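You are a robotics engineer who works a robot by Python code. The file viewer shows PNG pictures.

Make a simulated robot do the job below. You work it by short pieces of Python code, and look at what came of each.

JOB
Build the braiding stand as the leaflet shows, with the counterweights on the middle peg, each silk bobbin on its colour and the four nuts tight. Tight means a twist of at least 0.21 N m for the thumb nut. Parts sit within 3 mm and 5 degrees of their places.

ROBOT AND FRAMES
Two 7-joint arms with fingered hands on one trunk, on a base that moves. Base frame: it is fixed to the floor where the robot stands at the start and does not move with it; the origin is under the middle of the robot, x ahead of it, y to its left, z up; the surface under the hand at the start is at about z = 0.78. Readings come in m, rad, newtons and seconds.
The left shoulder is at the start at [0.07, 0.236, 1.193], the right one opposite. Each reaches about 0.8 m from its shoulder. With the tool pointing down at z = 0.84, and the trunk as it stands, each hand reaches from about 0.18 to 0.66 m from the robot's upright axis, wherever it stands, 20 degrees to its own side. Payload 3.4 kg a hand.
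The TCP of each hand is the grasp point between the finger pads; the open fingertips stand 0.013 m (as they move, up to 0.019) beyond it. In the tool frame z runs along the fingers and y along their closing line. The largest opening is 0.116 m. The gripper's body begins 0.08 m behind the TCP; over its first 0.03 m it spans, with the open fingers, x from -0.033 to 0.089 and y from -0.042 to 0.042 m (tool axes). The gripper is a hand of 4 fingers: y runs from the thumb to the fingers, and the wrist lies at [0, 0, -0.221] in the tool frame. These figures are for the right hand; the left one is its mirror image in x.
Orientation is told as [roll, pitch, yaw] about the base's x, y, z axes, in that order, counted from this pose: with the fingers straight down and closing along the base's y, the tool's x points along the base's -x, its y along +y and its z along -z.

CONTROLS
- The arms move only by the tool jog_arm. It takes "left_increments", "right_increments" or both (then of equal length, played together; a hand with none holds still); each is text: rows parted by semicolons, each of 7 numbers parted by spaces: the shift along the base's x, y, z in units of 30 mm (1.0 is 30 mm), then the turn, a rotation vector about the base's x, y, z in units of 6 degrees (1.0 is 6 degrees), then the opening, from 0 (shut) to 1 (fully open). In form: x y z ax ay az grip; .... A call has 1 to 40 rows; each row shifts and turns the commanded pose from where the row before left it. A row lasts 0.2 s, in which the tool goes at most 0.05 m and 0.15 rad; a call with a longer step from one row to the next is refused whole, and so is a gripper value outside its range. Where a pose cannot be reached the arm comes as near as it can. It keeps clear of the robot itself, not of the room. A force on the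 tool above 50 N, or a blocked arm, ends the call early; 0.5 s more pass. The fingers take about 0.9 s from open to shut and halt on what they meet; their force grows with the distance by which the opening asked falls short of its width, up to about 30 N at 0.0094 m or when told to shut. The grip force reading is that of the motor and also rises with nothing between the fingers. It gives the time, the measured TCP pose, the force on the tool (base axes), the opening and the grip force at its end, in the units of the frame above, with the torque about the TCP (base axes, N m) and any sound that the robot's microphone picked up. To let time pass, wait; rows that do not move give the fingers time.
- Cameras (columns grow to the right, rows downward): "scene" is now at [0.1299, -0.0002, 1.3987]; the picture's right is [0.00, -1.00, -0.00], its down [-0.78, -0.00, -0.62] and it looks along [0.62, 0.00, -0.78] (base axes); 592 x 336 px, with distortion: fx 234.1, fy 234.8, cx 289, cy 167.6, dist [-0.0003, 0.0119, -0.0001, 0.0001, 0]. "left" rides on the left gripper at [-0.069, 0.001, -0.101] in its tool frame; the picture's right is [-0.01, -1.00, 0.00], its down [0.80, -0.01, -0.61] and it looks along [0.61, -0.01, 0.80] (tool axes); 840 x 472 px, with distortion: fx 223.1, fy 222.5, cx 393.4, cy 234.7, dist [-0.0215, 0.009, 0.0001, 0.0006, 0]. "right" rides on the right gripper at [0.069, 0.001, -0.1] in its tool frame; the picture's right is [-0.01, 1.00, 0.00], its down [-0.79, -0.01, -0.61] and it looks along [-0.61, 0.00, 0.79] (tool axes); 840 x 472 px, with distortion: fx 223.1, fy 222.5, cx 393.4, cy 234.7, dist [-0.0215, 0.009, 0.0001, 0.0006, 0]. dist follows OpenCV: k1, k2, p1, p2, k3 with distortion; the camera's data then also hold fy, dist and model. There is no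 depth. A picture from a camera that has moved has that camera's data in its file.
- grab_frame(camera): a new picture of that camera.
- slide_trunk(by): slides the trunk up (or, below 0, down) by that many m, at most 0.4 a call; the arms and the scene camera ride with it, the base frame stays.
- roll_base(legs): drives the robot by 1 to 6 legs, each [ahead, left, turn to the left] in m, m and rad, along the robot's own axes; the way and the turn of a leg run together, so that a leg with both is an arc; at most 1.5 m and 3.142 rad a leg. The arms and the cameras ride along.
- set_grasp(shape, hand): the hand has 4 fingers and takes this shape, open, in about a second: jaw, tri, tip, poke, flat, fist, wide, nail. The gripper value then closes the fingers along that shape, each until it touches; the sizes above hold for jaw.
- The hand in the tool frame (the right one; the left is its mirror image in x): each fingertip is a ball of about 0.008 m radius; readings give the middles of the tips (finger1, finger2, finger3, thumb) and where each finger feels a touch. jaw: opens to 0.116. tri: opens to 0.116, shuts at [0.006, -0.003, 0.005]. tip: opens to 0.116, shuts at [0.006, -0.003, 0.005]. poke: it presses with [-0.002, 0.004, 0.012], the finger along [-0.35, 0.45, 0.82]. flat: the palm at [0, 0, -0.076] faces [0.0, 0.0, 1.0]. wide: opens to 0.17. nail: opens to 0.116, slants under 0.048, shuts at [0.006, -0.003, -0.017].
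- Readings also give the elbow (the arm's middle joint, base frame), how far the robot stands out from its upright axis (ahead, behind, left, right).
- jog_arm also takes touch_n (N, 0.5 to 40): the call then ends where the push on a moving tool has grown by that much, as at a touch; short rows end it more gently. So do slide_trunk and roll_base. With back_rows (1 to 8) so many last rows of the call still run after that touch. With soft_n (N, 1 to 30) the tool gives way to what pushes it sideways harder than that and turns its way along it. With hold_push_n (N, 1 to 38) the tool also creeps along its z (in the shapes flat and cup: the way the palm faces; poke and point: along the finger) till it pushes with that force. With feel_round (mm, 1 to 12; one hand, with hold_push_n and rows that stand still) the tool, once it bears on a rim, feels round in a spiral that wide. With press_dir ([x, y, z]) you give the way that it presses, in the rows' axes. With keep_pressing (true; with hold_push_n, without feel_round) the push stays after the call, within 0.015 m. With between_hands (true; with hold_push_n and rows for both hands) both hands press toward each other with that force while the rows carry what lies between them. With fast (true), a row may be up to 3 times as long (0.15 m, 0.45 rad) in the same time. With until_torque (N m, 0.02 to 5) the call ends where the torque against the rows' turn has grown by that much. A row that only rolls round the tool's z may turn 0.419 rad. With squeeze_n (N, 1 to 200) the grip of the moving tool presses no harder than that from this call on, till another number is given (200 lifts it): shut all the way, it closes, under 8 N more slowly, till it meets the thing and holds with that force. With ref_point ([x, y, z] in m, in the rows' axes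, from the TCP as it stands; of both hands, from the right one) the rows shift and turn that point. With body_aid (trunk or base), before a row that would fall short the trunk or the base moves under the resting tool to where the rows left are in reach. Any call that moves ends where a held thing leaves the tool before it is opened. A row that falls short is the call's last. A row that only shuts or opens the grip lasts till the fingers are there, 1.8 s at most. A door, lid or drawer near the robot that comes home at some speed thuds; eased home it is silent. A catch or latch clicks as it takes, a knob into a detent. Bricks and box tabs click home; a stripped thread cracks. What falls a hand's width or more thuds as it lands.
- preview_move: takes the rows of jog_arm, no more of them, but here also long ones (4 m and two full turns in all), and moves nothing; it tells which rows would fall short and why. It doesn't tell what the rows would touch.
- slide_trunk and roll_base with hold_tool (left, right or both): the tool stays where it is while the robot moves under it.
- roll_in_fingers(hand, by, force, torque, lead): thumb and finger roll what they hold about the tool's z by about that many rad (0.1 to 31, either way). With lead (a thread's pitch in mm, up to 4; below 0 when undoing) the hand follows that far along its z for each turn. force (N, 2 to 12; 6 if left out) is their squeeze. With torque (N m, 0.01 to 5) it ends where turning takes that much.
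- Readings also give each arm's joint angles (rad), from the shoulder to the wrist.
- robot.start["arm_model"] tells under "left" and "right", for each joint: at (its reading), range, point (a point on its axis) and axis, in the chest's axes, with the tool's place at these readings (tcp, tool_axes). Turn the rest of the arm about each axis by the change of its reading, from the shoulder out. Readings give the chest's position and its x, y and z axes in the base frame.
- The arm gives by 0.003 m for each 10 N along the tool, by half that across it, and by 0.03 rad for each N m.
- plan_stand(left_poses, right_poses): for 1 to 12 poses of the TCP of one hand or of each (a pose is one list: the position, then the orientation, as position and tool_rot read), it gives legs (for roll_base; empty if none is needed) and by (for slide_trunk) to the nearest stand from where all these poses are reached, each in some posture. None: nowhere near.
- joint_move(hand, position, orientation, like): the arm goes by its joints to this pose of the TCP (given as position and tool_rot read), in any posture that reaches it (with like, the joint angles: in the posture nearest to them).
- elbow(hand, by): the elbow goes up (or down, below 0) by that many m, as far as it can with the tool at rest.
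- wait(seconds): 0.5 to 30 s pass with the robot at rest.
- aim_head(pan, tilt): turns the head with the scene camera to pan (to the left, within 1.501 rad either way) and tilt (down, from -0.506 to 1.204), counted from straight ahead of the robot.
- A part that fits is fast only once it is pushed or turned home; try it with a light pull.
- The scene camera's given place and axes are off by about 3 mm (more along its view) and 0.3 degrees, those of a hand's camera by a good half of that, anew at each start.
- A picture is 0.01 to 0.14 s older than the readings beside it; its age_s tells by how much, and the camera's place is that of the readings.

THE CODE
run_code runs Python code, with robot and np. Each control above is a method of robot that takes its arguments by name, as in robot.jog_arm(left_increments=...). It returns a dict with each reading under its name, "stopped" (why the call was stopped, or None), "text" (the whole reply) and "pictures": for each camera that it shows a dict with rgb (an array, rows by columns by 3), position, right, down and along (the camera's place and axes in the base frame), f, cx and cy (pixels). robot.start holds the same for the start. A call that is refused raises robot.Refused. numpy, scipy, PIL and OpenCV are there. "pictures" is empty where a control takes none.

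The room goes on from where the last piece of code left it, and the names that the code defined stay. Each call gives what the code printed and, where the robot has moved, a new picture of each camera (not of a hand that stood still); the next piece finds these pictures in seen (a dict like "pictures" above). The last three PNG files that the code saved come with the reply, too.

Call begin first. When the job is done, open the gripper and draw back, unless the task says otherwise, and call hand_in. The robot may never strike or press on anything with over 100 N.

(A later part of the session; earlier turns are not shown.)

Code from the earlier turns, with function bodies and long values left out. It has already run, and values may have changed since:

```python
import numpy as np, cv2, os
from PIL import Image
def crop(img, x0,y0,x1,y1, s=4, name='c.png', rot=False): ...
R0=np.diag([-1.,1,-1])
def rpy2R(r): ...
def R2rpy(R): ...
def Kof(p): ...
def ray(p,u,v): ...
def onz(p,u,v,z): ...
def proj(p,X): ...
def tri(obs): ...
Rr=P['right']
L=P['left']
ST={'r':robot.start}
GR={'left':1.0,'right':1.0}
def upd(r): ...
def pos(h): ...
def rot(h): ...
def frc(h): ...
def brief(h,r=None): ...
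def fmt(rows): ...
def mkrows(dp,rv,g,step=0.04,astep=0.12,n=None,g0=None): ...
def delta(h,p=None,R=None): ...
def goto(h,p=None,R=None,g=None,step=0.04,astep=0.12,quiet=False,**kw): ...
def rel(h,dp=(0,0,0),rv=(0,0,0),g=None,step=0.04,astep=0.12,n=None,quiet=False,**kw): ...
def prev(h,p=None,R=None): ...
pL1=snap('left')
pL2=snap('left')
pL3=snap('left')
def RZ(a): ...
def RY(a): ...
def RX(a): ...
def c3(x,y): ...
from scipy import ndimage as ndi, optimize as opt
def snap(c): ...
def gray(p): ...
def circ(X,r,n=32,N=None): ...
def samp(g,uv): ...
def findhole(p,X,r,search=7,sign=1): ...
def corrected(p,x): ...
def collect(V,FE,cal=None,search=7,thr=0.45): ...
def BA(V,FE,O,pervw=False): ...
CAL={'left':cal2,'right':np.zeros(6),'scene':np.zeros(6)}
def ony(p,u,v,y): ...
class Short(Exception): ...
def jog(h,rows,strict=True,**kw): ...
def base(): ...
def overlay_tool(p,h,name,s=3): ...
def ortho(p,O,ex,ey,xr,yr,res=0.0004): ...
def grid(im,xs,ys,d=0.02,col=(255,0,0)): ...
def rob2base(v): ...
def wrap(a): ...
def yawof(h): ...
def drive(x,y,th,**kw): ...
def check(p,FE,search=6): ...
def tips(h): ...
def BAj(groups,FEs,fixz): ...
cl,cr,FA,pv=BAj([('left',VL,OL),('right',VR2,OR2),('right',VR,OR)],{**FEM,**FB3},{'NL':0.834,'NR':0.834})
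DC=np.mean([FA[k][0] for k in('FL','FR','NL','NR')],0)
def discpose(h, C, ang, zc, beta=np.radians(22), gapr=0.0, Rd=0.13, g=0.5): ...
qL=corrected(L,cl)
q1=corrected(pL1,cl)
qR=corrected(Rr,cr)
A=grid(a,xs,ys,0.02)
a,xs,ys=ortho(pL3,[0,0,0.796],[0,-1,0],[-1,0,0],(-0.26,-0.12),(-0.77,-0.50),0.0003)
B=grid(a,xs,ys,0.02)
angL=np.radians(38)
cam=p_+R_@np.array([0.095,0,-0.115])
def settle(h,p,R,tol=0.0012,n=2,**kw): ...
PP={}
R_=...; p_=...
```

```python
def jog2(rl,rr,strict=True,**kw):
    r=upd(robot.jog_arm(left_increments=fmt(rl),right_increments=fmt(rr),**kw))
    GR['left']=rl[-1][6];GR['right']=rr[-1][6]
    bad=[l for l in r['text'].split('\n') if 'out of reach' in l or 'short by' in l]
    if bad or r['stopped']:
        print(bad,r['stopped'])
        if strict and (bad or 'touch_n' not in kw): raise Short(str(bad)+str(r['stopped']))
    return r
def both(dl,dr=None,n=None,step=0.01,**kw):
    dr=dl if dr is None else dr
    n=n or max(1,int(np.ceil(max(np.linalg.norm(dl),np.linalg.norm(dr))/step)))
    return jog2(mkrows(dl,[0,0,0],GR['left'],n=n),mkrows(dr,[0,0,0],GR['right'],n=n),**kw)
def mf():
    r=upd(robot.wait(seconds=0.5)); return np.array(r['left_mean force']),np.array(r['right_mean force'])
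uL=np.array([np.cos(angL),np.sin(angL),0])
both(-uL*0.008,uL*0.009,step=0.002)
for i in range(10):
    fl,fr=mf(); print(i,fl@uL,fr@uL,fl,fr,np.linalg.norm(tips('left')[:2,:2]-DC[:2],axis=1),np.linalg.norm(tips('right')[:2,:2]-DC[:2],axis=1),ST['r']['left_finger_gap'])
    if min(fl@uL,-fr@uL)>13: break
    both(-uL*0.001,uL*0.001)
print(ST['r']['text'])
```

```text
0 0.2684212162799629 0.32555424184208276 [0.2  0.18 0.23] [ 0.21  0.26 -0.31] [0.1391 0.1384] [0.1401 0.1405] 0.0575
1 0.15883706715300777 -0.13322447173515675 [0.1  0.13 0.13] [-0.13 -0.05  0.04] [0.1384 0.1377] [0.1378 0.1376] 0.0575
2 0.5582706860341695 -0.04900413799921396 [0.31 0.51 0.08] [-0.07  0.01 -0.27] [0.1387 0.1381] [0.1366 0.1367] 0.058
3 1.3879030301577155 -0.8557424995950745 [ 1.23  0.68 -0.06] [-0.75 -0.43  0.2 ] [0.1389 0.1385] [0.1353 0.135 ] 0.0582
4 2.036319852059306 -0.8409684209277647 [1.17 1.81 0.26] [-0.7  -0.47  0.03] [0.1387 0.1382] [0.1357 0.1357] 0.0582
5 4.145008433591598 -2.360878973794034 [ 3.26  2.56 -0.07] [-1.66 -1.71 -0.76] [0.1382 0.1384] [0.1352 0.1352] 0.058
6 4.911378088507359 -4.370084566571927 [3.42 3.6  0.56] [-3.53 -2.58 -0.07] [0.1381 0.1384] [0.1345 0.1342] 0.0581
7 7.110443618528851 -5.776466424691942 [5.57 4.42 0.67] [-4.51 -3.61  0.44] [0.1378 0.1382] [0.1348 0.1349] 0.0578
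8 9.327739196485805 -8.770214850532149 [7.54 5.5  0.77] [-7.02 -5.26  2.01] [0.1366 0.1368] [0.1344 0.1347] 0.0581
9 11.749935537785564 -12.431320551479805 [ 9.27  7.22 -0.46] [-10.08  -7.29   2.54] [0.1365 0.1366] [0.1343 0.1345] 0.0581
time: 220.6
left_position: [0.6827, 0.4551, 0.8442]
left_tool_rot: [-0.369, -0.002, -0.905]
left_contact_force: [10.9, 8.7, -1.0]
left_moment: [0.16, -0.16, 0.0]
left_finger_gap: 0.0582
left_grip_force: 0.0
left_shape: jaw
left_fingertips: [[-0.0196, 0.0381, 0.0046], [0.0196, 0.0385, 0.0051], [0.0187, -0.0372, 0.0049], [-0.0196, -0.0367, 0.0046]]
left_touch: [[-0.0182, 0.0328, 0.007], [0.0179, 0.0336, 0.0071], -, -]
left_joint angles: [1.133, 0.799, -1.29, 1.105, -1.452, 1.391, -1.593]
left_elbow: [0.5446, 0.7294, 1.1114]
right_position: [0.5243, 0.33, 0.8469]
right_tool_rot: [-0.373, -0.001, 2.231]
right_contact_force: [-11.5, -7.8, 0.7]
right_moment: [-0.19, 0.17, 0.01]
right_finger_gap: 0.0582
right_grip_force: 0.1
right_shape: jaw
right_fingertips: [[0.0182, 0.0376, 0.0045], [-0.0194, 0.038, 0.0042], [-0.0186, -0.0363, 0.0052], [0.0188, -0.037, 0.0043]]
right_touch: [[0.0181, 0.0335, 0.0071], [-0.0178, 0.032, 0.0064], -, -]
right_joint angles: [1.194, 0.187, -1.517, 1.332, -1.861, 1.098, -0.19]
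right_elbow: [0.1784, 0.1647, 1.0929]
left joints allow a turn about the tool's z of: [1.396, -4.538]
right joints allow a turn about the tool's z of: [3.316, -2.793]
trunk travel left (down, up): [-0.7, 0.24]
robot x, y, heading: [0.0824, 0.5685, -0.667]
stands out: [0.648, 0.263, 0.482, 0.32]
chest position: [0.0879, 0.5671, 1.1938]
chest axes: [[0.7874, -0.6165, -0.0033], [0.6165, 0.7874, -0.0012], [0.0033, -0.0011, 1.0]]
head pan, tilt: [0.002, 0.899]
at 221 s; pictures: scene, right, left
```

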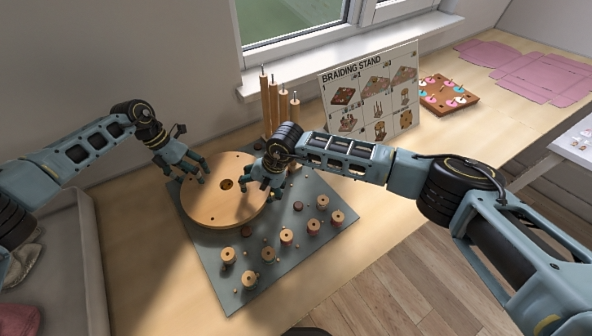

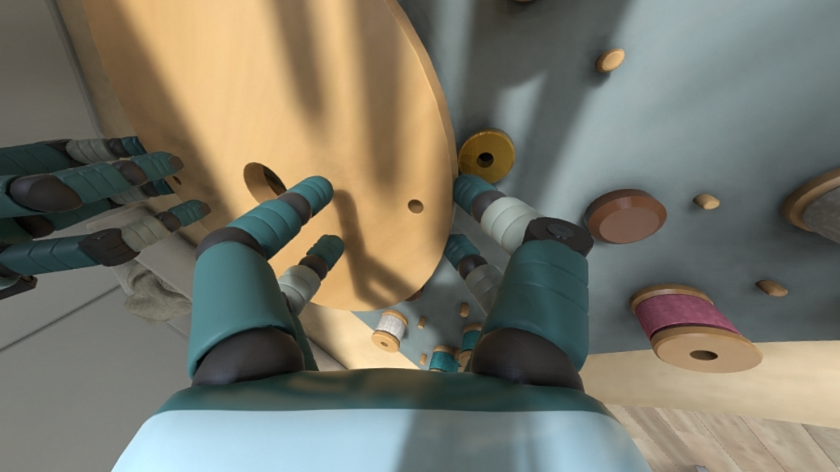

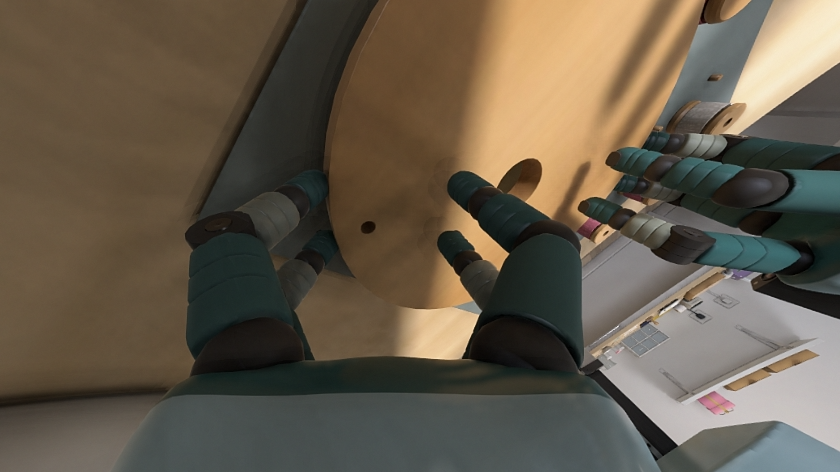

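```python
print(tips('left')[:2],tips('right')[:2])
def dstate():
    fl,fr=mf(); tl,tr=tips('left')[:2],tips('right')[:2]
    c=(tl.mean(0)+tr.mean(0))/2; u=tl.mean(0)-tr.mean(0); 
    print('c',c,'len',round(np.linalg.norm(u),4),'ang',round(np.degrees(np.arctan2(u[1],u[0])),2),'z',tl[:,2],tr[:,2],'FL',fl,'FR',fr,'sum',fl+fr)
    print('  touch',ST['r'].get('left_touch'),ST['r'].get('right_touch'))
    return c
def refp(c): return [float(x) for x in (c-pos('right'))]
c=dstate()
z=[[0,0,0,0,0,0,0.5]]*6
r=jog2(z,z,between_hands=True,hold_push_n=18,ref_point=refp(c)); print(r['text'][-900:])
c=dstate()
r=both([0,0,0.012],step=0.002,between_hands=True,hold_push_n=18,ref_point=refp(c))
c=dstate()
```

```text
[[0.7215 0.4606 0.8262]
 [0.6974 0.4915 0.8255]] [[0.5091 0.2952 0.829 ]
 [0.4856 0.3246 0.8292]]
c [0.6035 0.3931 0.8276] len 0.2695 ang 38.08 z [0.8263 0.8256] [0.8291 0.8293] FL [10.6   8.39 -1.61] FR [-11.19  -8.22   0.16] sum [-0.59  0.17 -1.45]
  touch [[-0.018, 0.0322, 0.007], [0.0174, 0.0331, 0.0068], None, None] [[0.0178, 0.0337, 0.0066], [-0.0172, 0.0327, 0.0058], None, None]
contact_force: [-14.3, -10.2, 3.7]
right_mean force: [-13.28, -9.93, 2.52]
right_moment: [-0.24, 0.37, 0.03]
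right_finger_gap: 0.058
right_grip_force: 0.0
right_shape: jaw
right_fingertips: [[0.0182, 0.0376, 0.0045], [-0.0189, 0.0383, 0.0052], [-0.0186, -0.0363, 0.0052], [0.0188, -0.037, 0.0043]]
right_touch: [[0.0184, 0.032, 0.0076], [-0.018, 0.0326, 0.0069], -, -]
right_joint angles: [1.196, 0.18, -1.517, 1.321, -1.857, 1.103, -0.195]
right_elbow: [0.1787, 0.1678, 1.0947]
left joints allow a turn about the tool's z of: [1.396, -4.538]
right joints allow a turn about the tool's z of: [3.491, -2.793]
trunk travel left (down, up): [-0.7, 0.24]
robot x, y, heading: [0.0824, 0.5685, -0.667]
stands out: [0.647, 0.263, 0.482, 0.319]
chest position: [0.0876, 0.5675, 1.1939]
chest axes: [[0.7874, -0.6165, -0.0029], [0.6165, 0.7874, -0.0012], [0.003, -0.0008, 1.0]]
head pan, tilt: [0.002, 0.899]
c [0.6035 0.3925 0.8274] len 0.268 ang 38.3 z [0.8268 0.826 ] [0.8288 0.8279] FL [13.66 11.06 -0.91] FR [-14.79 -10.69   2.56] sum [-1.13  0.37  1.65]
  touch [[-0.0175, 0.0338, 0.0069], [0.018, 0.033, 0.0069], None, None] [[0.0182, 0.0317, 0.0057], [-0.018, 0.0331, 0.0072], None, None]
c [0.6041 0.3931 0.8384] len 0.2683 ang 38.5 z [0.8378 0.8387] [0.8386 0.8386] FL [15.08 11.22 -3.09] FR [-14.76 -11.61  -2.77] sum [ 0.32 -0.39 -5.86]
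  touch [[-0.0179, 0.0319, 0.0068], [0.0178, 0.0326, 0.007], None, None] [[0.017, 0.0312, 0.0057], [-0.0179, 0.0319, 0.0066], None, None]
at 226 s; pictures: scene, right, left
```

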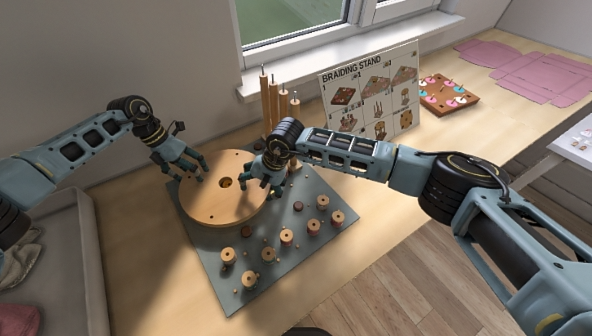

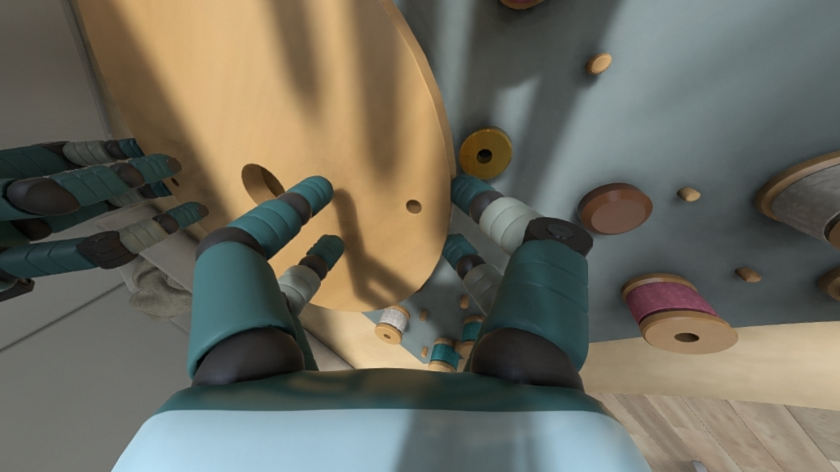

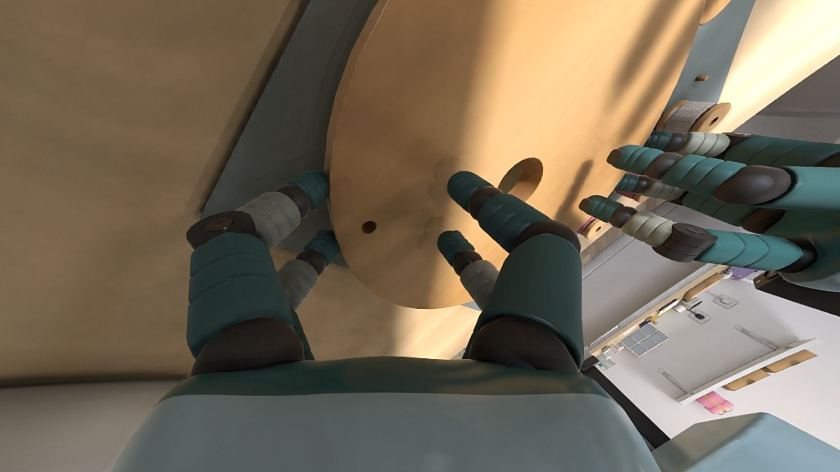

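```python
def holepix(p,uv):
    g=gray(p); x,y=int(uv[0]),int(uv[1]); w=g[y-12:y+13,x-12:x+13]; t=(w.min()+np.median(w))/2; m=np.clip(t+0.1-w,0,None)
    return np.array(ndi.center_of_mass(m))[::-1]+[x-12,y-12]
def creep(): print('holes',holepix(snap('left'),(369,227)),holepix(snap('right'),(413,206)))
creep(); upd(robot.wait(seconds=6)); creep()
BH=dict(between_hands=True,hold_push_n=18)
r=both([0,0,0.04],step=0.005,ref_point=refp(c),**BH); c=dstate(); creep()
r=both([-0.14,0,0],step=0.008,ref_point=refp(c),**BH); c=dstate(); creep()
```

```text
holes [369.0234 226.1564] [412.2957 203.4209]
holes [369.0524 226.1709] [413.621  202.9464]
c [0.6036 0.3938 0.8777] len 0.2682 ang 38.43 z [0.8784 0.8793] [0.8767 0.8763] FL [14.32 11.29 -2.96] FR [-14.1  -10.99  -3.08] sum [ 0.22  0.3  -6.04]
  touch [[-0.0176, 0.0324, 0.007], [0.0179, 0.0314, 0.007], None, None] [[0.0175, 0.0315, 0.0066], [-0.0181, 0.0318, 0.0071], None, None]
holes [368.9999 225.679 ] [413.3733 202.7329]
c [0.4626 0.3937 0.8812] len 0.2531 ang 38.01 z [0.8801 0.8802] [0.8813 0.8833] FL [ 1.95  1.5  -1.19] FR [-2.   -1.64 -1.37] sum [-0.05 -0.14 -2.56]
  touch None None
holes [368.5572 227.1036] [417.7962 205.8185]
at 239 s; pictures: scene, right, left
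```

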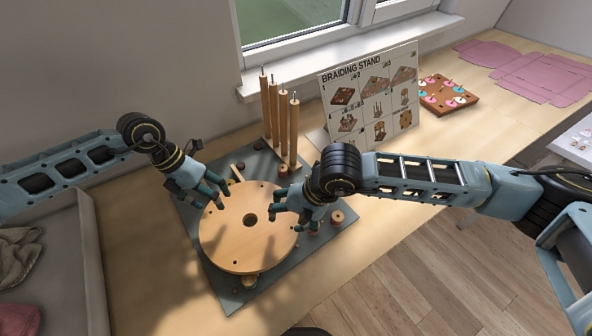

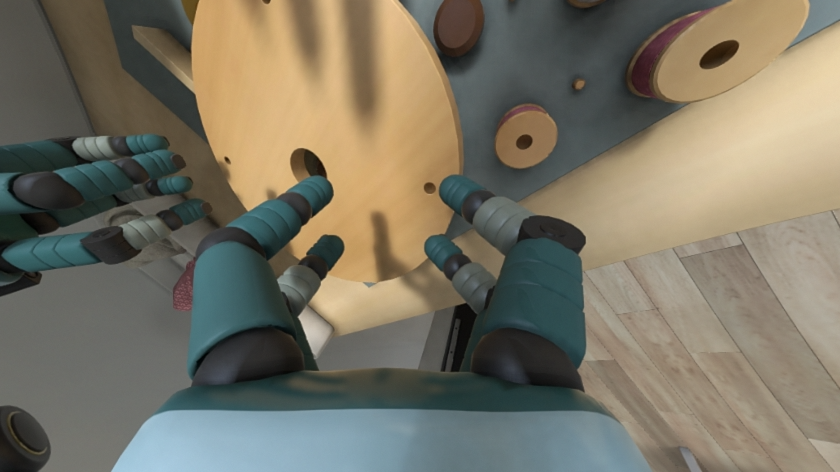

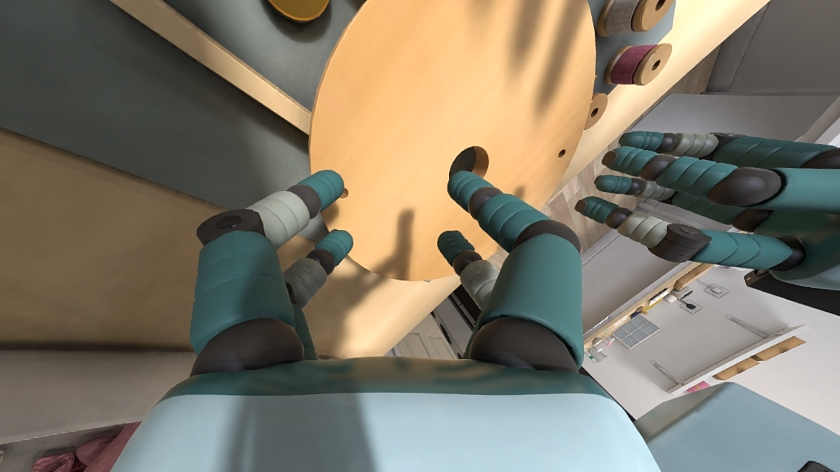

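```python
print(r['text']); print('-----'); print(ST['r']['text'][:1500])
p=snap('scene'); crop(p['rgb'],150,120,390,330,5,'a.png')
```

```text
time: 238.8
left_position: [0.5444, 0.4559, 0.8963]
left_tool_rot: [-0.371, -0.004, -0.907]
left_contact_force: [6.8, 5.0, -3.0]
left_moment: [0.01, -0.01, -0.02]
left_finger_gap: 0.0571
left_grip_force: 0.0
left_shape: jaw
left_fingertips: [[-0.0191, 0.0362, 0.0046], [0.0186, 0.0357, 0.0035], [0.0187, -0.0372, 0.0049], [-0.0196, -0.0367, 0.0046]]
left_touch: [[-0.0182, 0.0308, 0.0074], [0.0177, 0.0306, 0.0073], -, -]
left_joint angles: [1.089, 1.072, -1.274, 1.866, -1.499, 1.326, -1.096]
left_elbow: [0.5327, 0.8019, 1.1275]
right_position: [0.3814, 0.3292, 0.8964]
right_tool_rot: [-0.384, -0.003, 2.232]
right_contact_force: [-7.5, -5.0, -4.0]
right_moment: [-0.08, 0.06, 0.04]
right_finger_gap: 0.0575
right_grip_force: 0.0
right_shape: jaw
right_fingertips: [[0.019, 0.0362, 0.0044], [-0.0191, 0.0359, 0.0054], [-0.0186, -0.0363, 0.0052], [0.0188, -0.037, 0.0043]]
right_touch: [[0.0175, 0.0312, 0.0065], [-0.0181, 0.031, 0.0069], -, -]
right_joint angles: [1.204, 0.656, -1.508, 2.091, -1.944, 1.192, 0.106]
right_elbow: [0.0758, 0.0903, 1.1099]
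left joints allow a turn about the tool's z of: [1.92, -4.014]
right joints allow a turn about the tool's z of: [3.665, -3.142]
trunk travel left (down, up): [-0.7, 0.24]
robot x, y, heading: [0.0824, 0.5685, -0.667]
stands out: [0.538, 0.263, 0.534, 0.44]
chest position: [0.086, 0.5658, 1.1936]
chest axes: [[0.7874, -0.6165, -0.0033], [0.6165, 0.7874, -0.0008], [0.0031, -0.0014, 1.0]]
head pan, tilt: [0.002, 0.899]
-----
time: 239.3
left_position: [0.5409, 0.455, 0.8962]
left_tool_rot: [-0.377, -0.002, -0.908]
left_contact_force: [0.6, 0.1, 0.0]
left_mean force: [1.95, 1.5, -1.19]
left_moment: [0.01, -0.02, -0.02]
left_finger_gap: 0.0539
left_grip_force: 0.0
left_shape: jaw
left_fingertips: [[-0.019, 0.0321, 0.0047], [0.0189, 0.0301, 0.0052], [0.0187, -0.0372, 0.0049], [-0.0196, -0.0367, 0.0046]]
left_joint angles: [1.089, 1.068, -1.274, 1.868, -1.496, 1.323, -1.093]
left_elbow: [0.5339, 0.8041, 1.1289]
right_position: [0.3839, 0.332, 0.8973]
right_tool_rot: [-0.388, 0.0, 2.233]
right_contact_force: [-0.6, 1.1, 0.9]
right_mean force: [-2.0, -1.64, -1.37]
right_moment: [0.01, -0.03, 0.03]
right_finger_gap: 0.0538
right_grip_force: 0.1
right_shape: jaw
right_fingertips: [[0.0188, 0.0321, 0.0042], [-0.019, 0.0284, 0.0035], [-0.0186, -0.0363, 0.0052], [0.0188, -0.037, 0.0043]]
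right_joint angles: [1.204, 0.651, -1.506, 2.086, -1.944, 1.189, 0.106]
right_elbow: [0.0748, 0.0914, 1.1069]
trunk travel left (down, up): [-0.7, 0.24]
robot x, y, heading: [0.0824, 0.5685, -0.667]
stands out: [0.537, 0.263, 0.534, 0.439]
chest position: [0.0849, 0.5677, 1.1929]
chest axes: [[0.7874, -0.6165, -0.0025], [0.6165, 0.7874, -0.0006], [0.0023, -0.001, 1.0]]
head pan, tilt: [0.002, 0.899]
at 239 s; pictures: a.png
```

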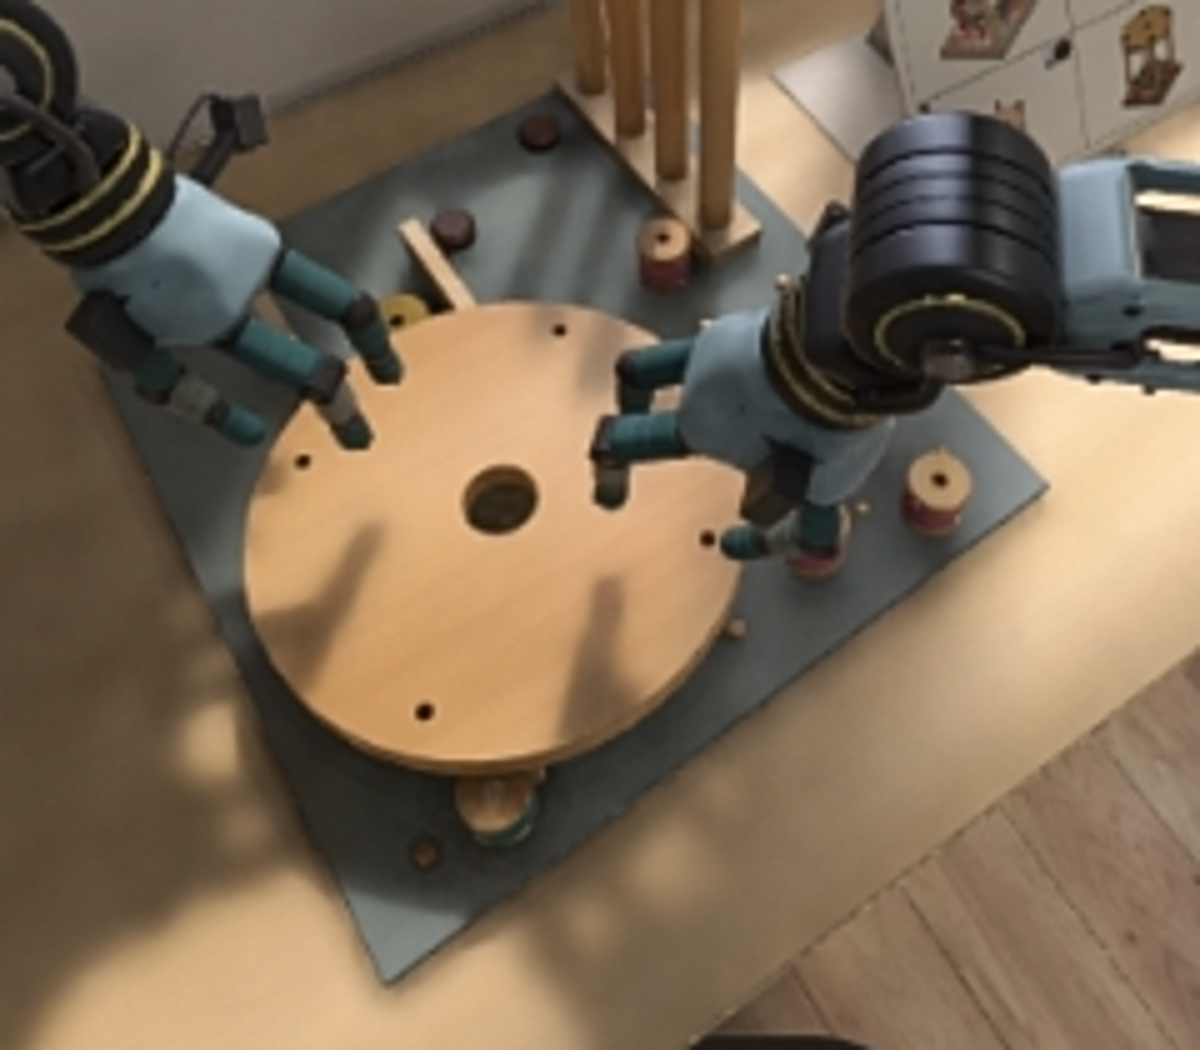

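```python
upd(robot.wait(seconds=2)); print(ST['r']['left_fingertips'],ST['r']['right_fingertips'])
both([0,0,0.08],step=0.02); print(ST['r']['left_fingertips'],ST['r']['right_fingertips'])
goto('right',[0.33,0.22,1.0],RZ(2.3)@R0,g=1.0)
goto('left',[0.60,0.42,0.95],RZ(-0.3)@RY(-0.45)@R0,g=1.0)
upd(robot.wait(seconds=0.5)); pA=snap('left')
def top(p,c,z,half=0.06,res=0.0002,d=0.01,hy=None):
    hy=hy or half
    a,xs,ys=ortho(p,[0,0,z],[0,-1,0],[-1,0,0],(-c[1]-hy,-c[1]+hy),(-c[0]-half,-c[0]+half),res); return grid(a,xs,ys,d)
Image.fromarray(top(pA,[0.55,0.36],0.796,0.22,0.0004,0.02)).save('a.png')
```

```text
[[-0.019, 0.0364, 0.0054], [0.0186, 0.036, 0.0048], [0.0187, -0.0372, 0.0049], [-0.0196, -0.0367, 0.0046]] [[0.0194, 0.0373, 0.004], [-0.0195, 0.0368, 0.0049], [-0.0186, -0.0363, 0.0052], [0.0188, -0.037, 0.0043]]
[[-0.019, 0.0364, 0.0054], [0.0186, 0.036, 0.0048], [0.0187, -0.0372, 0.0049], [-0.0196, -0.0367, 0.0046]] [[0.0194, 0.0373, 0.004], [-0.0195, 0.0368, 0.0049], [-0.0186, -0.0363, 0.0052], [0.0188, -0.037, 0.0043]]
t=244.2 right p=[0.3318 0.2185 1.0014] rpy=[-0.006 -0.003  2.298] F=[-0.8, -0.5, -0.2] M=[0.0, -0.01, -0.01] gap=0.1154 gf=0.0 stop=None
t=247.0 left p=[0.5991 0.4208 0.9506] rpy=[-0.003 -0.455 -0.297] F=[-0.8, 0.2, 0.1] M=[-0.02, -0.03, 0.02] gap=0.1159 gf=0.1 stop=None
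at 248 s; pictures: scene, right, left, a.png
```

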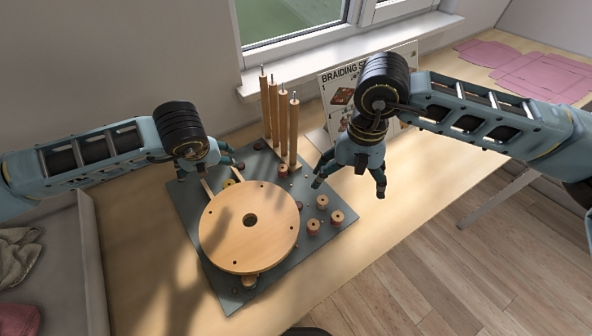

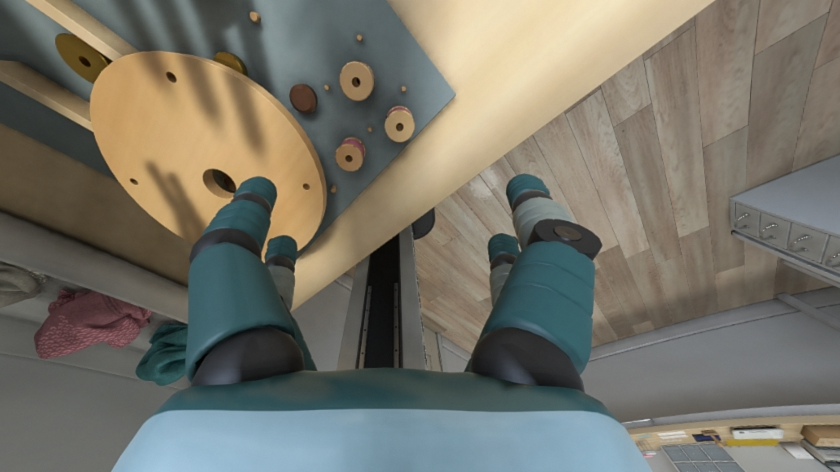

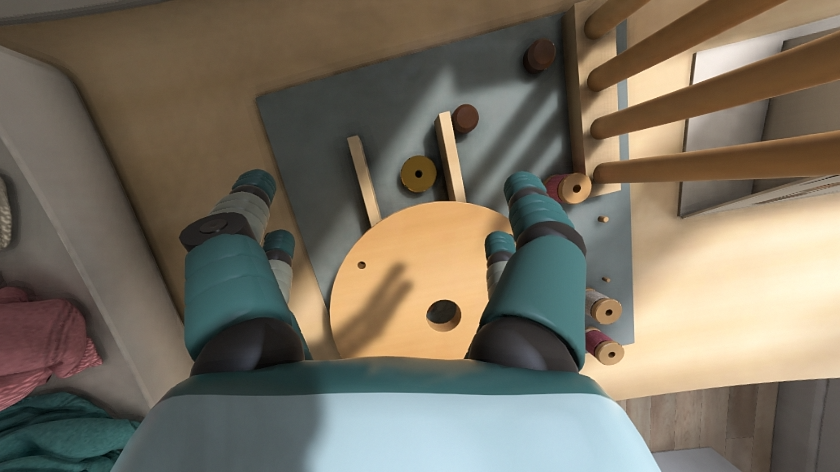

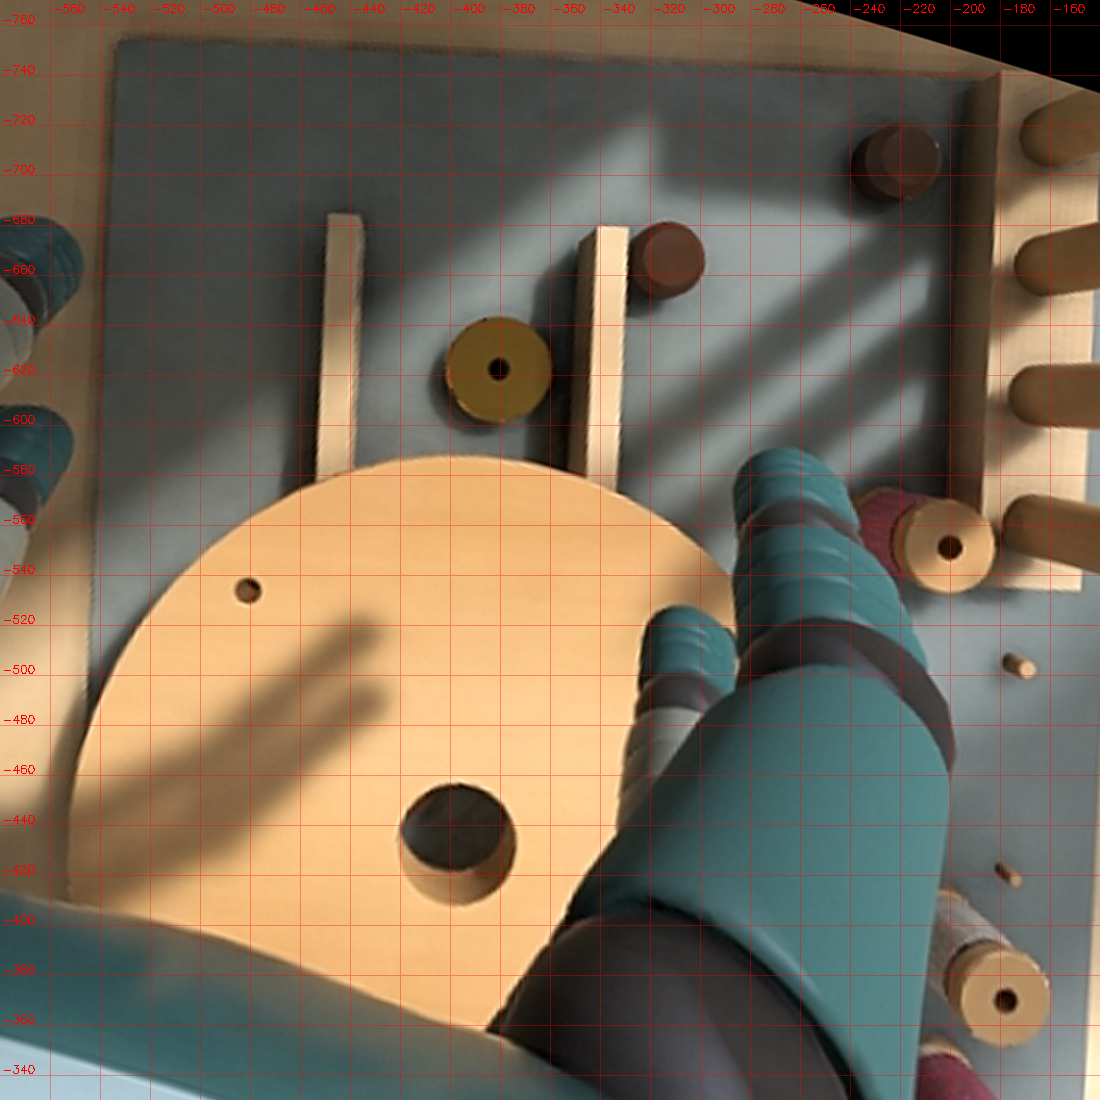

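```python
def locate(ps,X,r,search=8,fixz=True,sign=1):
    obs=[]
    for p in ps:
        q=corrected(p,CAL[p['cam']]); f=findhole(q,X,r,search,sign)
        if f and f[1]>0.4: obs.append((q,*f[0])); print('   obs',onz(q,*f[0],X[2]),round(f[1],2),round(f[2]*r,4))
    if not obs: return None
    if fixz: return np.mean([onz(*o,X[2]) for o in obs],0)
    return tri(obs)
goto('left',[0.665,0.40,0.93],RZ(0.8)@R0,g=0.6); pB=snap('left')
goto('left',[0.665,0.40,0.88],RZ(np.pi/2)@R0,g=0.6); pC=snap('left')
print(locate([pA,pB,pC],[0.622,0.381,0.796],0.004,fixz=False))
print(locate([pA,pB,pC],[0.465,0.39,0.84],0.02,search=12,fixz=False))
print(locate([pA,pB,pC],[0.547,0.47,0.837],0.004,search=12,fixz=False))
```

```text
t=250.1 left p=[0.6653 0.3991 0.9291] rpy=[0.007 0.001 0.798] F=[0.1, -1.2, -0.2] M=[0.01, 0.0, 0.04] gap=0.0698 gf=0.3 stop=None
t=252.0 left p=[0.6653 0.4016 0.8813] rpy=[-0.003  0.005  1.567] F=[-0.1, -0.3, -0.5] M=[0.03, -0.02, -0.04] gap=0.0699 gf=0.1 stop=None
   obs [0.6223 0.3808 0.796 ] 1.13 0.0037
   obs [0.6225 0.3791 0.796 ] 1.02 0.004
   obs [0.6233 0.3776 0.796 ] 1.08 0.0041
(array([0.6234, 0.3802, 0.7991]), [0.0015, 0.0004, 0.0012])
   obs [0.4619 0.4004 0.84  ] 0.86 0.0198
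   obs [0.4639 0.3995 0.84  ] 0.8 0.0218
(array([0.4618, 0.3997, 0.8391]), [0.0008, 0.0008])
   obs [0.5462 0.4712 0.837 ] 0.94 0.0042
   obs [0.548 0.47  0.837] 0.84 0.0043
(array([0.546 , 0.4707, 0.8353]), [0.0009, 0.0009])
at 252 s; pictures: scene, left
```

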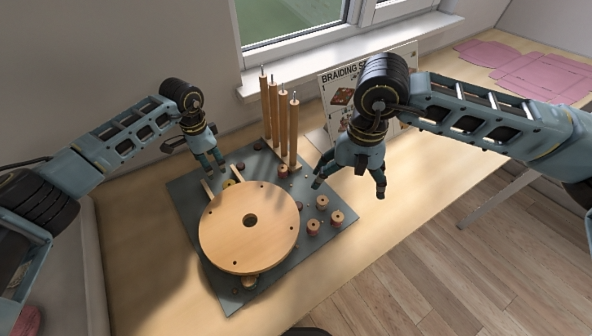

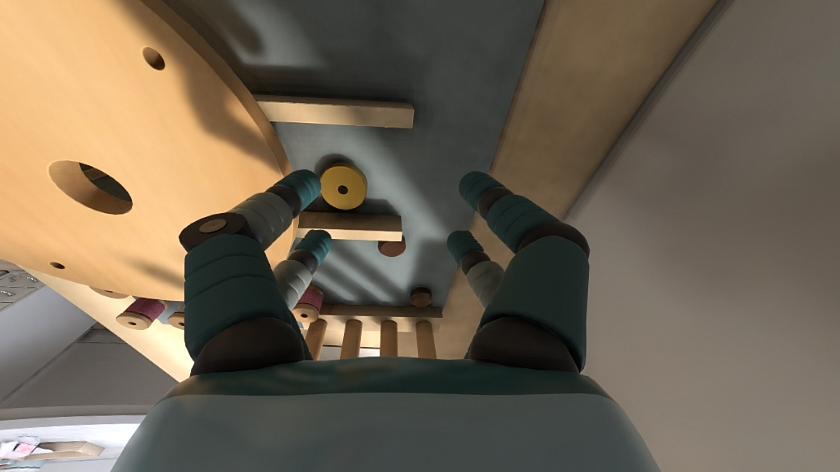

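```python
W=np.array([0.6228,0.380,0.798]); R_=RZ(np.pi/2)@R0
tl=np.array([0.019,0.008+0.058*0.6,0.005])
p_=W+[0,0,0.008+0.008]-R_@tl
goto('left',p_+[0,0,0.02],R_,step=0.01); settle('left',p_+[0,0,0.02],R_)
goto('left',p_,R_,step=0.005); settle('left',p_,R_); print(tips('left'))
r=rel('left',[0,0,-0.016],step=0.001,touch_n=3.0); print(tips('left')[1],r.get('left_touch'))
```

```text
t=253.6 left p=[0.6665 0.3983 0.8377] rpy=[-0.003 -0.007  1.568] F=[-0.7, -0.3, 0.3] M=[-0.03, 0.0, -0.02] gap=0.0699 gf=0.1 stop=None
t=254.1 left p=[0.6652 0.3995 0.8398] rpy=[ 0.004 -0.001  1.576] F=[-0.3, -0.4, 0.5] M=[-0.03, -0.03, 0.01] gap=0.0699 gf=0.1 stop=None
t=255.7 left p=[0.6655 0.3973 0.8184] rpy=[-0.001  0.002  1.568] F=[0.7, -0.1, -0.2] M=[0.01, -0.02, -0.02] gap=0.0699 gf=0.0 stop=None
t=256.8 left p=[0.6655 0.3988 0.8195] rpy=[0.001 0.002 1.576] F=[-0.7, -0.2, -0.4] M=[-0.03, 0.02, 0.01] gap=0.0699 gf=0.1 stop=None
[[0.6219 0.4186 0.8151]
 [0.6223 0.3802 0.8142]
 [0.7071 0.3794 0.815 ]
 [0.7079 0.4179 0.8138]]
t=259.2 left p=[0.6665 0.3985 0.8122] rpy=[0.003 0.002 1.578] F=[-1.1, -0.2, 0.0] M=[0.0, -0.01, -0.02] gap=0.0697 gf=0.1 stop=stopped in row 10 (left hand): the force on the tool changed by as much as was asked; the commanded pose now lies on the row's line, as far along as the tool got
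[0.6233 0.3798 0.807 ] None
at 259 s; pictures: scene, left
```

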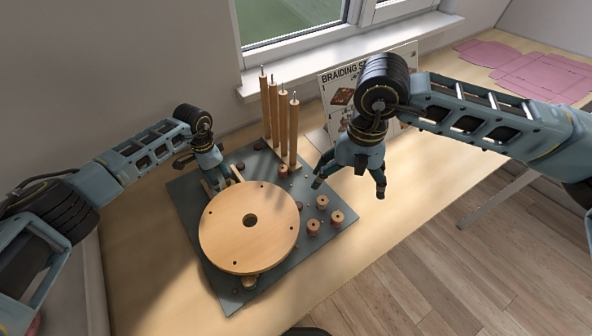

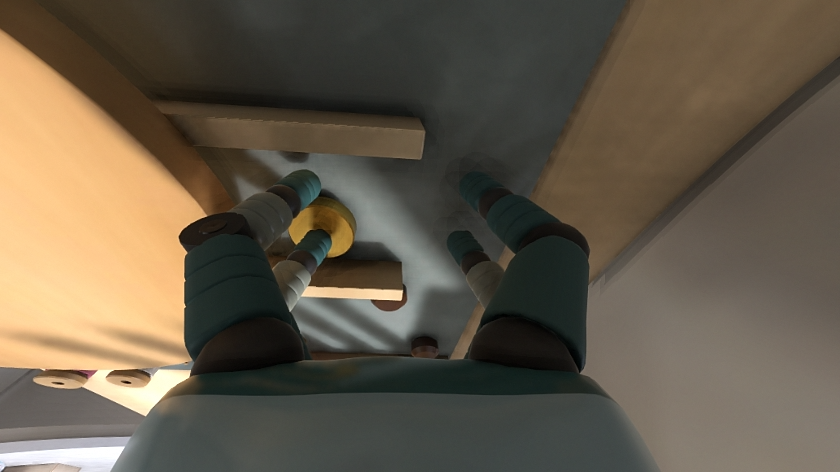

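```python
r=jog('left',[[0,0,0,0,0,0,0.6]]*5,hold_push_n=3); brief('left'); print(tips('left')[1],r.get('left_touch'))
r=rel('left',[0.047,0.010,0],step=0.004,hold_push_n=3); print(tips('left')[1],r.get('left_touch'))
r=rel('left',[0,0,0.06],step=0.01)
pD=snap('left')
print(locate([pD],[0.668,0.39,0.798],0.004,search=20))
```

```text
t=260.4 left p=[0.6662 0.3986 0.8117] rpy=[0.006 0.003 1.575] F=[0.4, -0.1, 3.6] M=[-0.04, 0.16, 0.0] gap=0.069 gf=0.1 stop=None
[0.6233 0.3798 0.808 ] [None, [0.0171, 0.0473, 0.0129], None, None]
t=263.7 left p=[0.7127 0.4084 0.8067] rpy=[0.004 0.002 1.58 ] F=[-1.1, -1.3, 0.7] M=[-0.04, 0.01, 0.16] gap=0.0695 gf=0.3 stop=None
[0.6711 0.3901 0.8032] [[-0.0264, 0.0446, -0.0014], None, None, None]
t=265.5 left p=[0.7135 0.4097 0.8661] rpy=[-0.001  0.003  1.578] F=[0.5, 0.2, -0.2] M=[-0.02, 0.02, -0.03] gap=0.0687 gf=0.0 stop=None
None
at 265 s; pictures: scene, left
```

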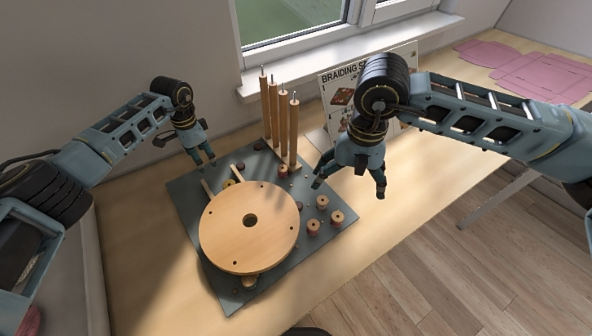

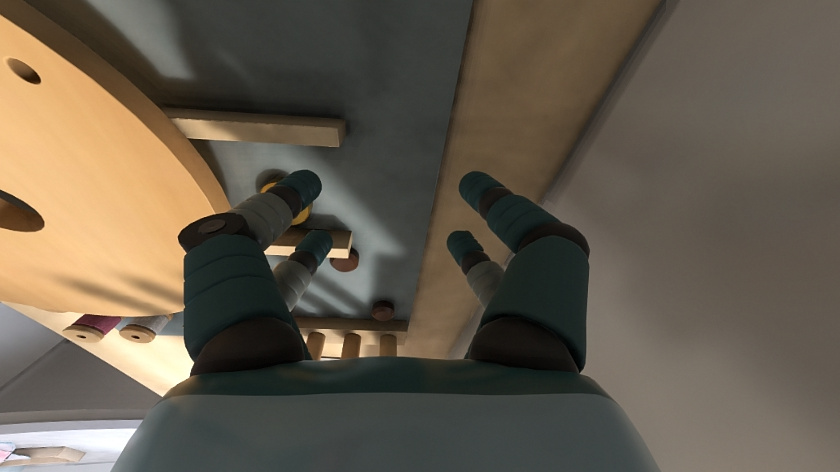

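```python
goto('left',[0.65,0.40,0.90],RZ(np.pi/2)@R0,g=1.0); pC=snap('left')
Image.fromarray(top(pC,[0.64,0.38],0.798,0.09,0.0002,0.01)).save('a.png')
print(locate([pC],[0.63,0.382,0.798],0.004,search=20))
```

```text
t=266.6 left p=[0.6504 0.3995 0.9007] rpy=[ 0.002 -0.003  1.568] F=[-0.8, 0.5, 0.0] M=[0.0, 0.03, 0.01] gap=0.1154 gf=0.0 stop=None
   obs [0.623 0.378 0.798] 1.06 0.004
[0.623 0.378 0.798]
at 267 s; pictures: scene, left, a.png
```

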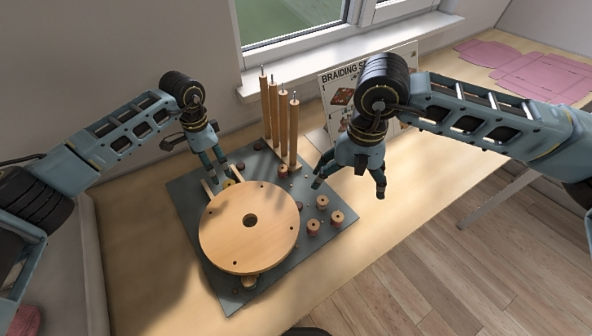

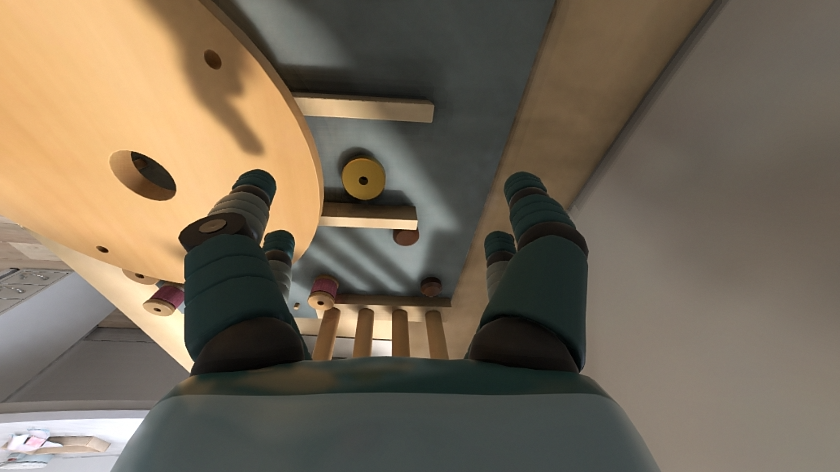

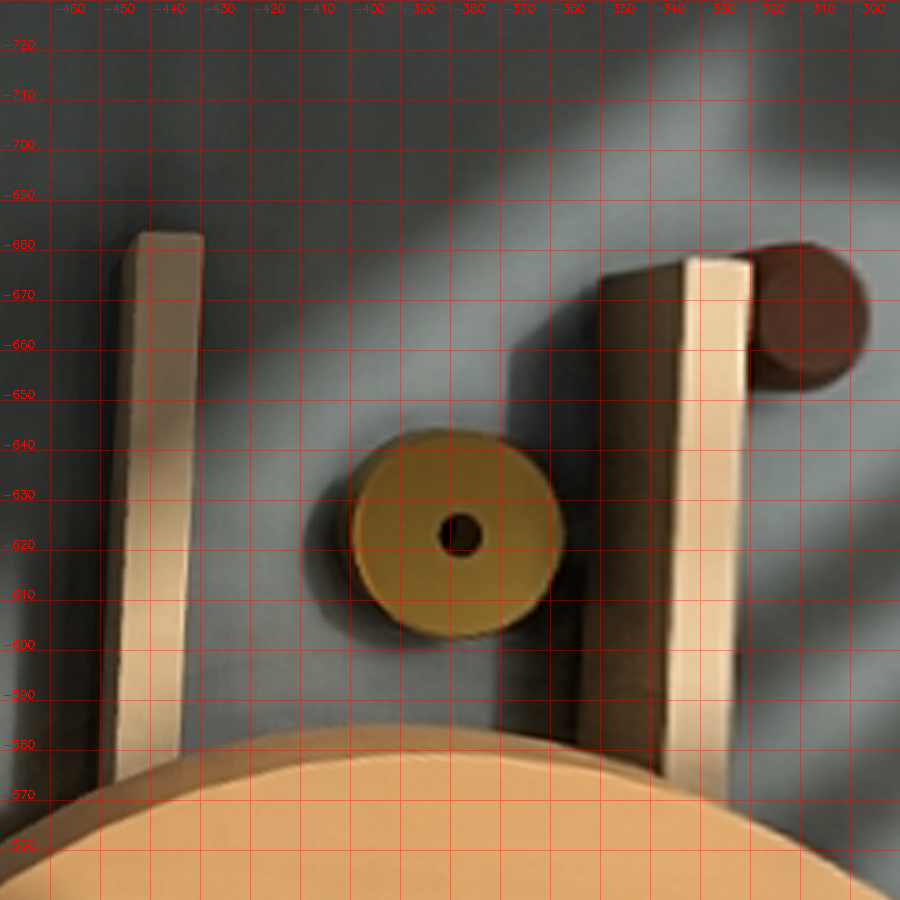

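```python
W=np.array([0.623,0.3795,0.80]); yw=np.radians(87); R_=RZ(yw)@R0
d=-R_[:,1]
p_=np.r_[(W+0.0420*d)[:2],0.7985]
goto('left',p_+[0.004,0,0.06],R_,g=1.0,step=0.02); settle('left',p_+[0.004,0,0.06],R_)
goto('left',p_+[0.003,0,0.02],R_,step=0.004,touch_n=3)
goto('left',p_+[0,0,0.012],R_,step=0.002,touch_n=3); print(tips('left'))
goto('left',p_,R_,step=0.002,touch_n=3); print(tips('left'),ST['r'].get('left_touch'))
```

```text
t=267.8 left p=[0.6682 0.3784 0.858 ] rpy=[ 0.003 -0.002  1.52 ] F=[-0.1, -0.5, -0.3] M=[0.0, -0.02, 0.01] gap=0.1154 gf=0.0 stop=None
t=268.4 left p=[0.6695 0.3781 0.8582] rpy=[-0.003  0.001  1.52 ] F=[-0.1, 0.0, 0.3] M=[-0.01, 0.01, -0.03] gap=0.1154 gf=0.1 stop=None
t=270.9 left p=[0.6667 0.3756 0.8181] rpy=[-0.001  0.001  1.511] F=[0.6, 0.5, 0.9] M=[-0.02, -0.01, 0.0] gap=0.1154 gf=0.0 stop=None
t=272.3 left p=[0.6649 0.3777 0.8101] rpy=[-0.002 -0.001  1.521] F=[-0.7, 0.3, 0.1] M=[-0.01, -0.02, 0.03] gap=0.1154 gf=0.0 stop=None
[[0.5989 0.4002 0.8048]
 [0.5985 0.3623 0.8058]
 [0.7297 0.3556 0.8052]
 [0.7317 0.3935 0.806 ]]
t=273.9 left p=[0.6651 0.3756 0.8008] rpy=[-0.002 -0.001  1.521] F=[0.5, 0.5, 1.3] M=[0.0, 0.03, 0.03] gap=0.1154 gf=0.1 stop=None
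[[0.5991 0.3981 0.7955]
 [0.5987 0.3602 0.7965]
 [0.7299 0.3535 0.7959]
 [0.7319 0.3914 0.7967]] [[-0.0177, 0.0651, 0.01], [0.0194, 0.0664, 0.0126], [0.0194, -0.0656, 0.0121], [-0.0193, -0.0659, 0.0128]]
at 274 s; pictures: scene, left
```

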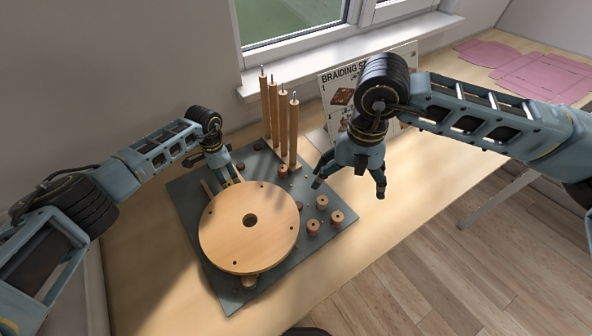

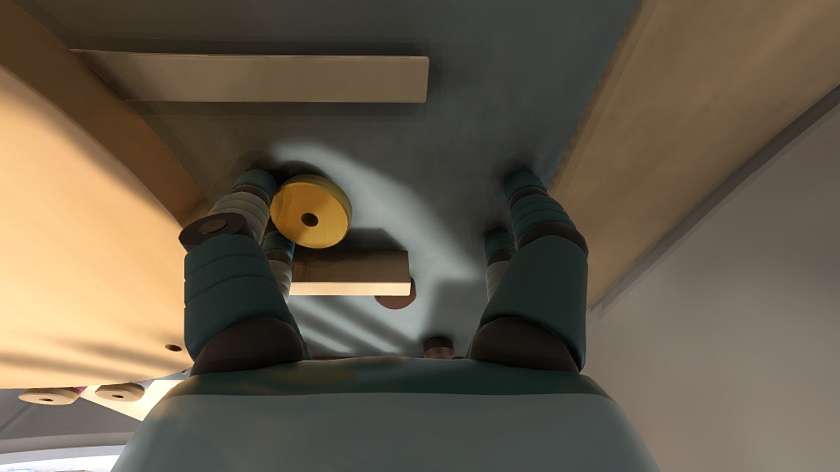

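```python
r=rel('left',[0.003,0.003,0.0015],n=2)
r=jog('left',mkrows([0.0,0.002,0],[0,0,0],0.45,n=22,g0=1.0),squeeze_n=15); brief('left'); print(r['left_fingertips'],r.get('left_touch'))
```

```text
t=274.8 left p=[0.667  0.3794 0.8012] rpy=[ 0.    -0.001  1.523] F=[-0.9, -0.8, -0.1] M=[0.0, 0.01, -0.01] gap=0.1155 gf=0.1 stop=None
t=281.0 left p=[0.6694 0.3808 0.8016] rpy=[-0.003  0.001  1.519] F=[0.7, 0.0, 0.8] M=[0.01, -0.04, 0.01] gap=0.0516 gf=0.2 stop=None
[[-0.0194, 0.0344, 0.0053], [0.0191, 0.0356, 0.0043], [0.0189, -0.034, 0.0054], [-0.0189, -0.034, 0.0046]] None
at 281 s; pictures: scene, left
```

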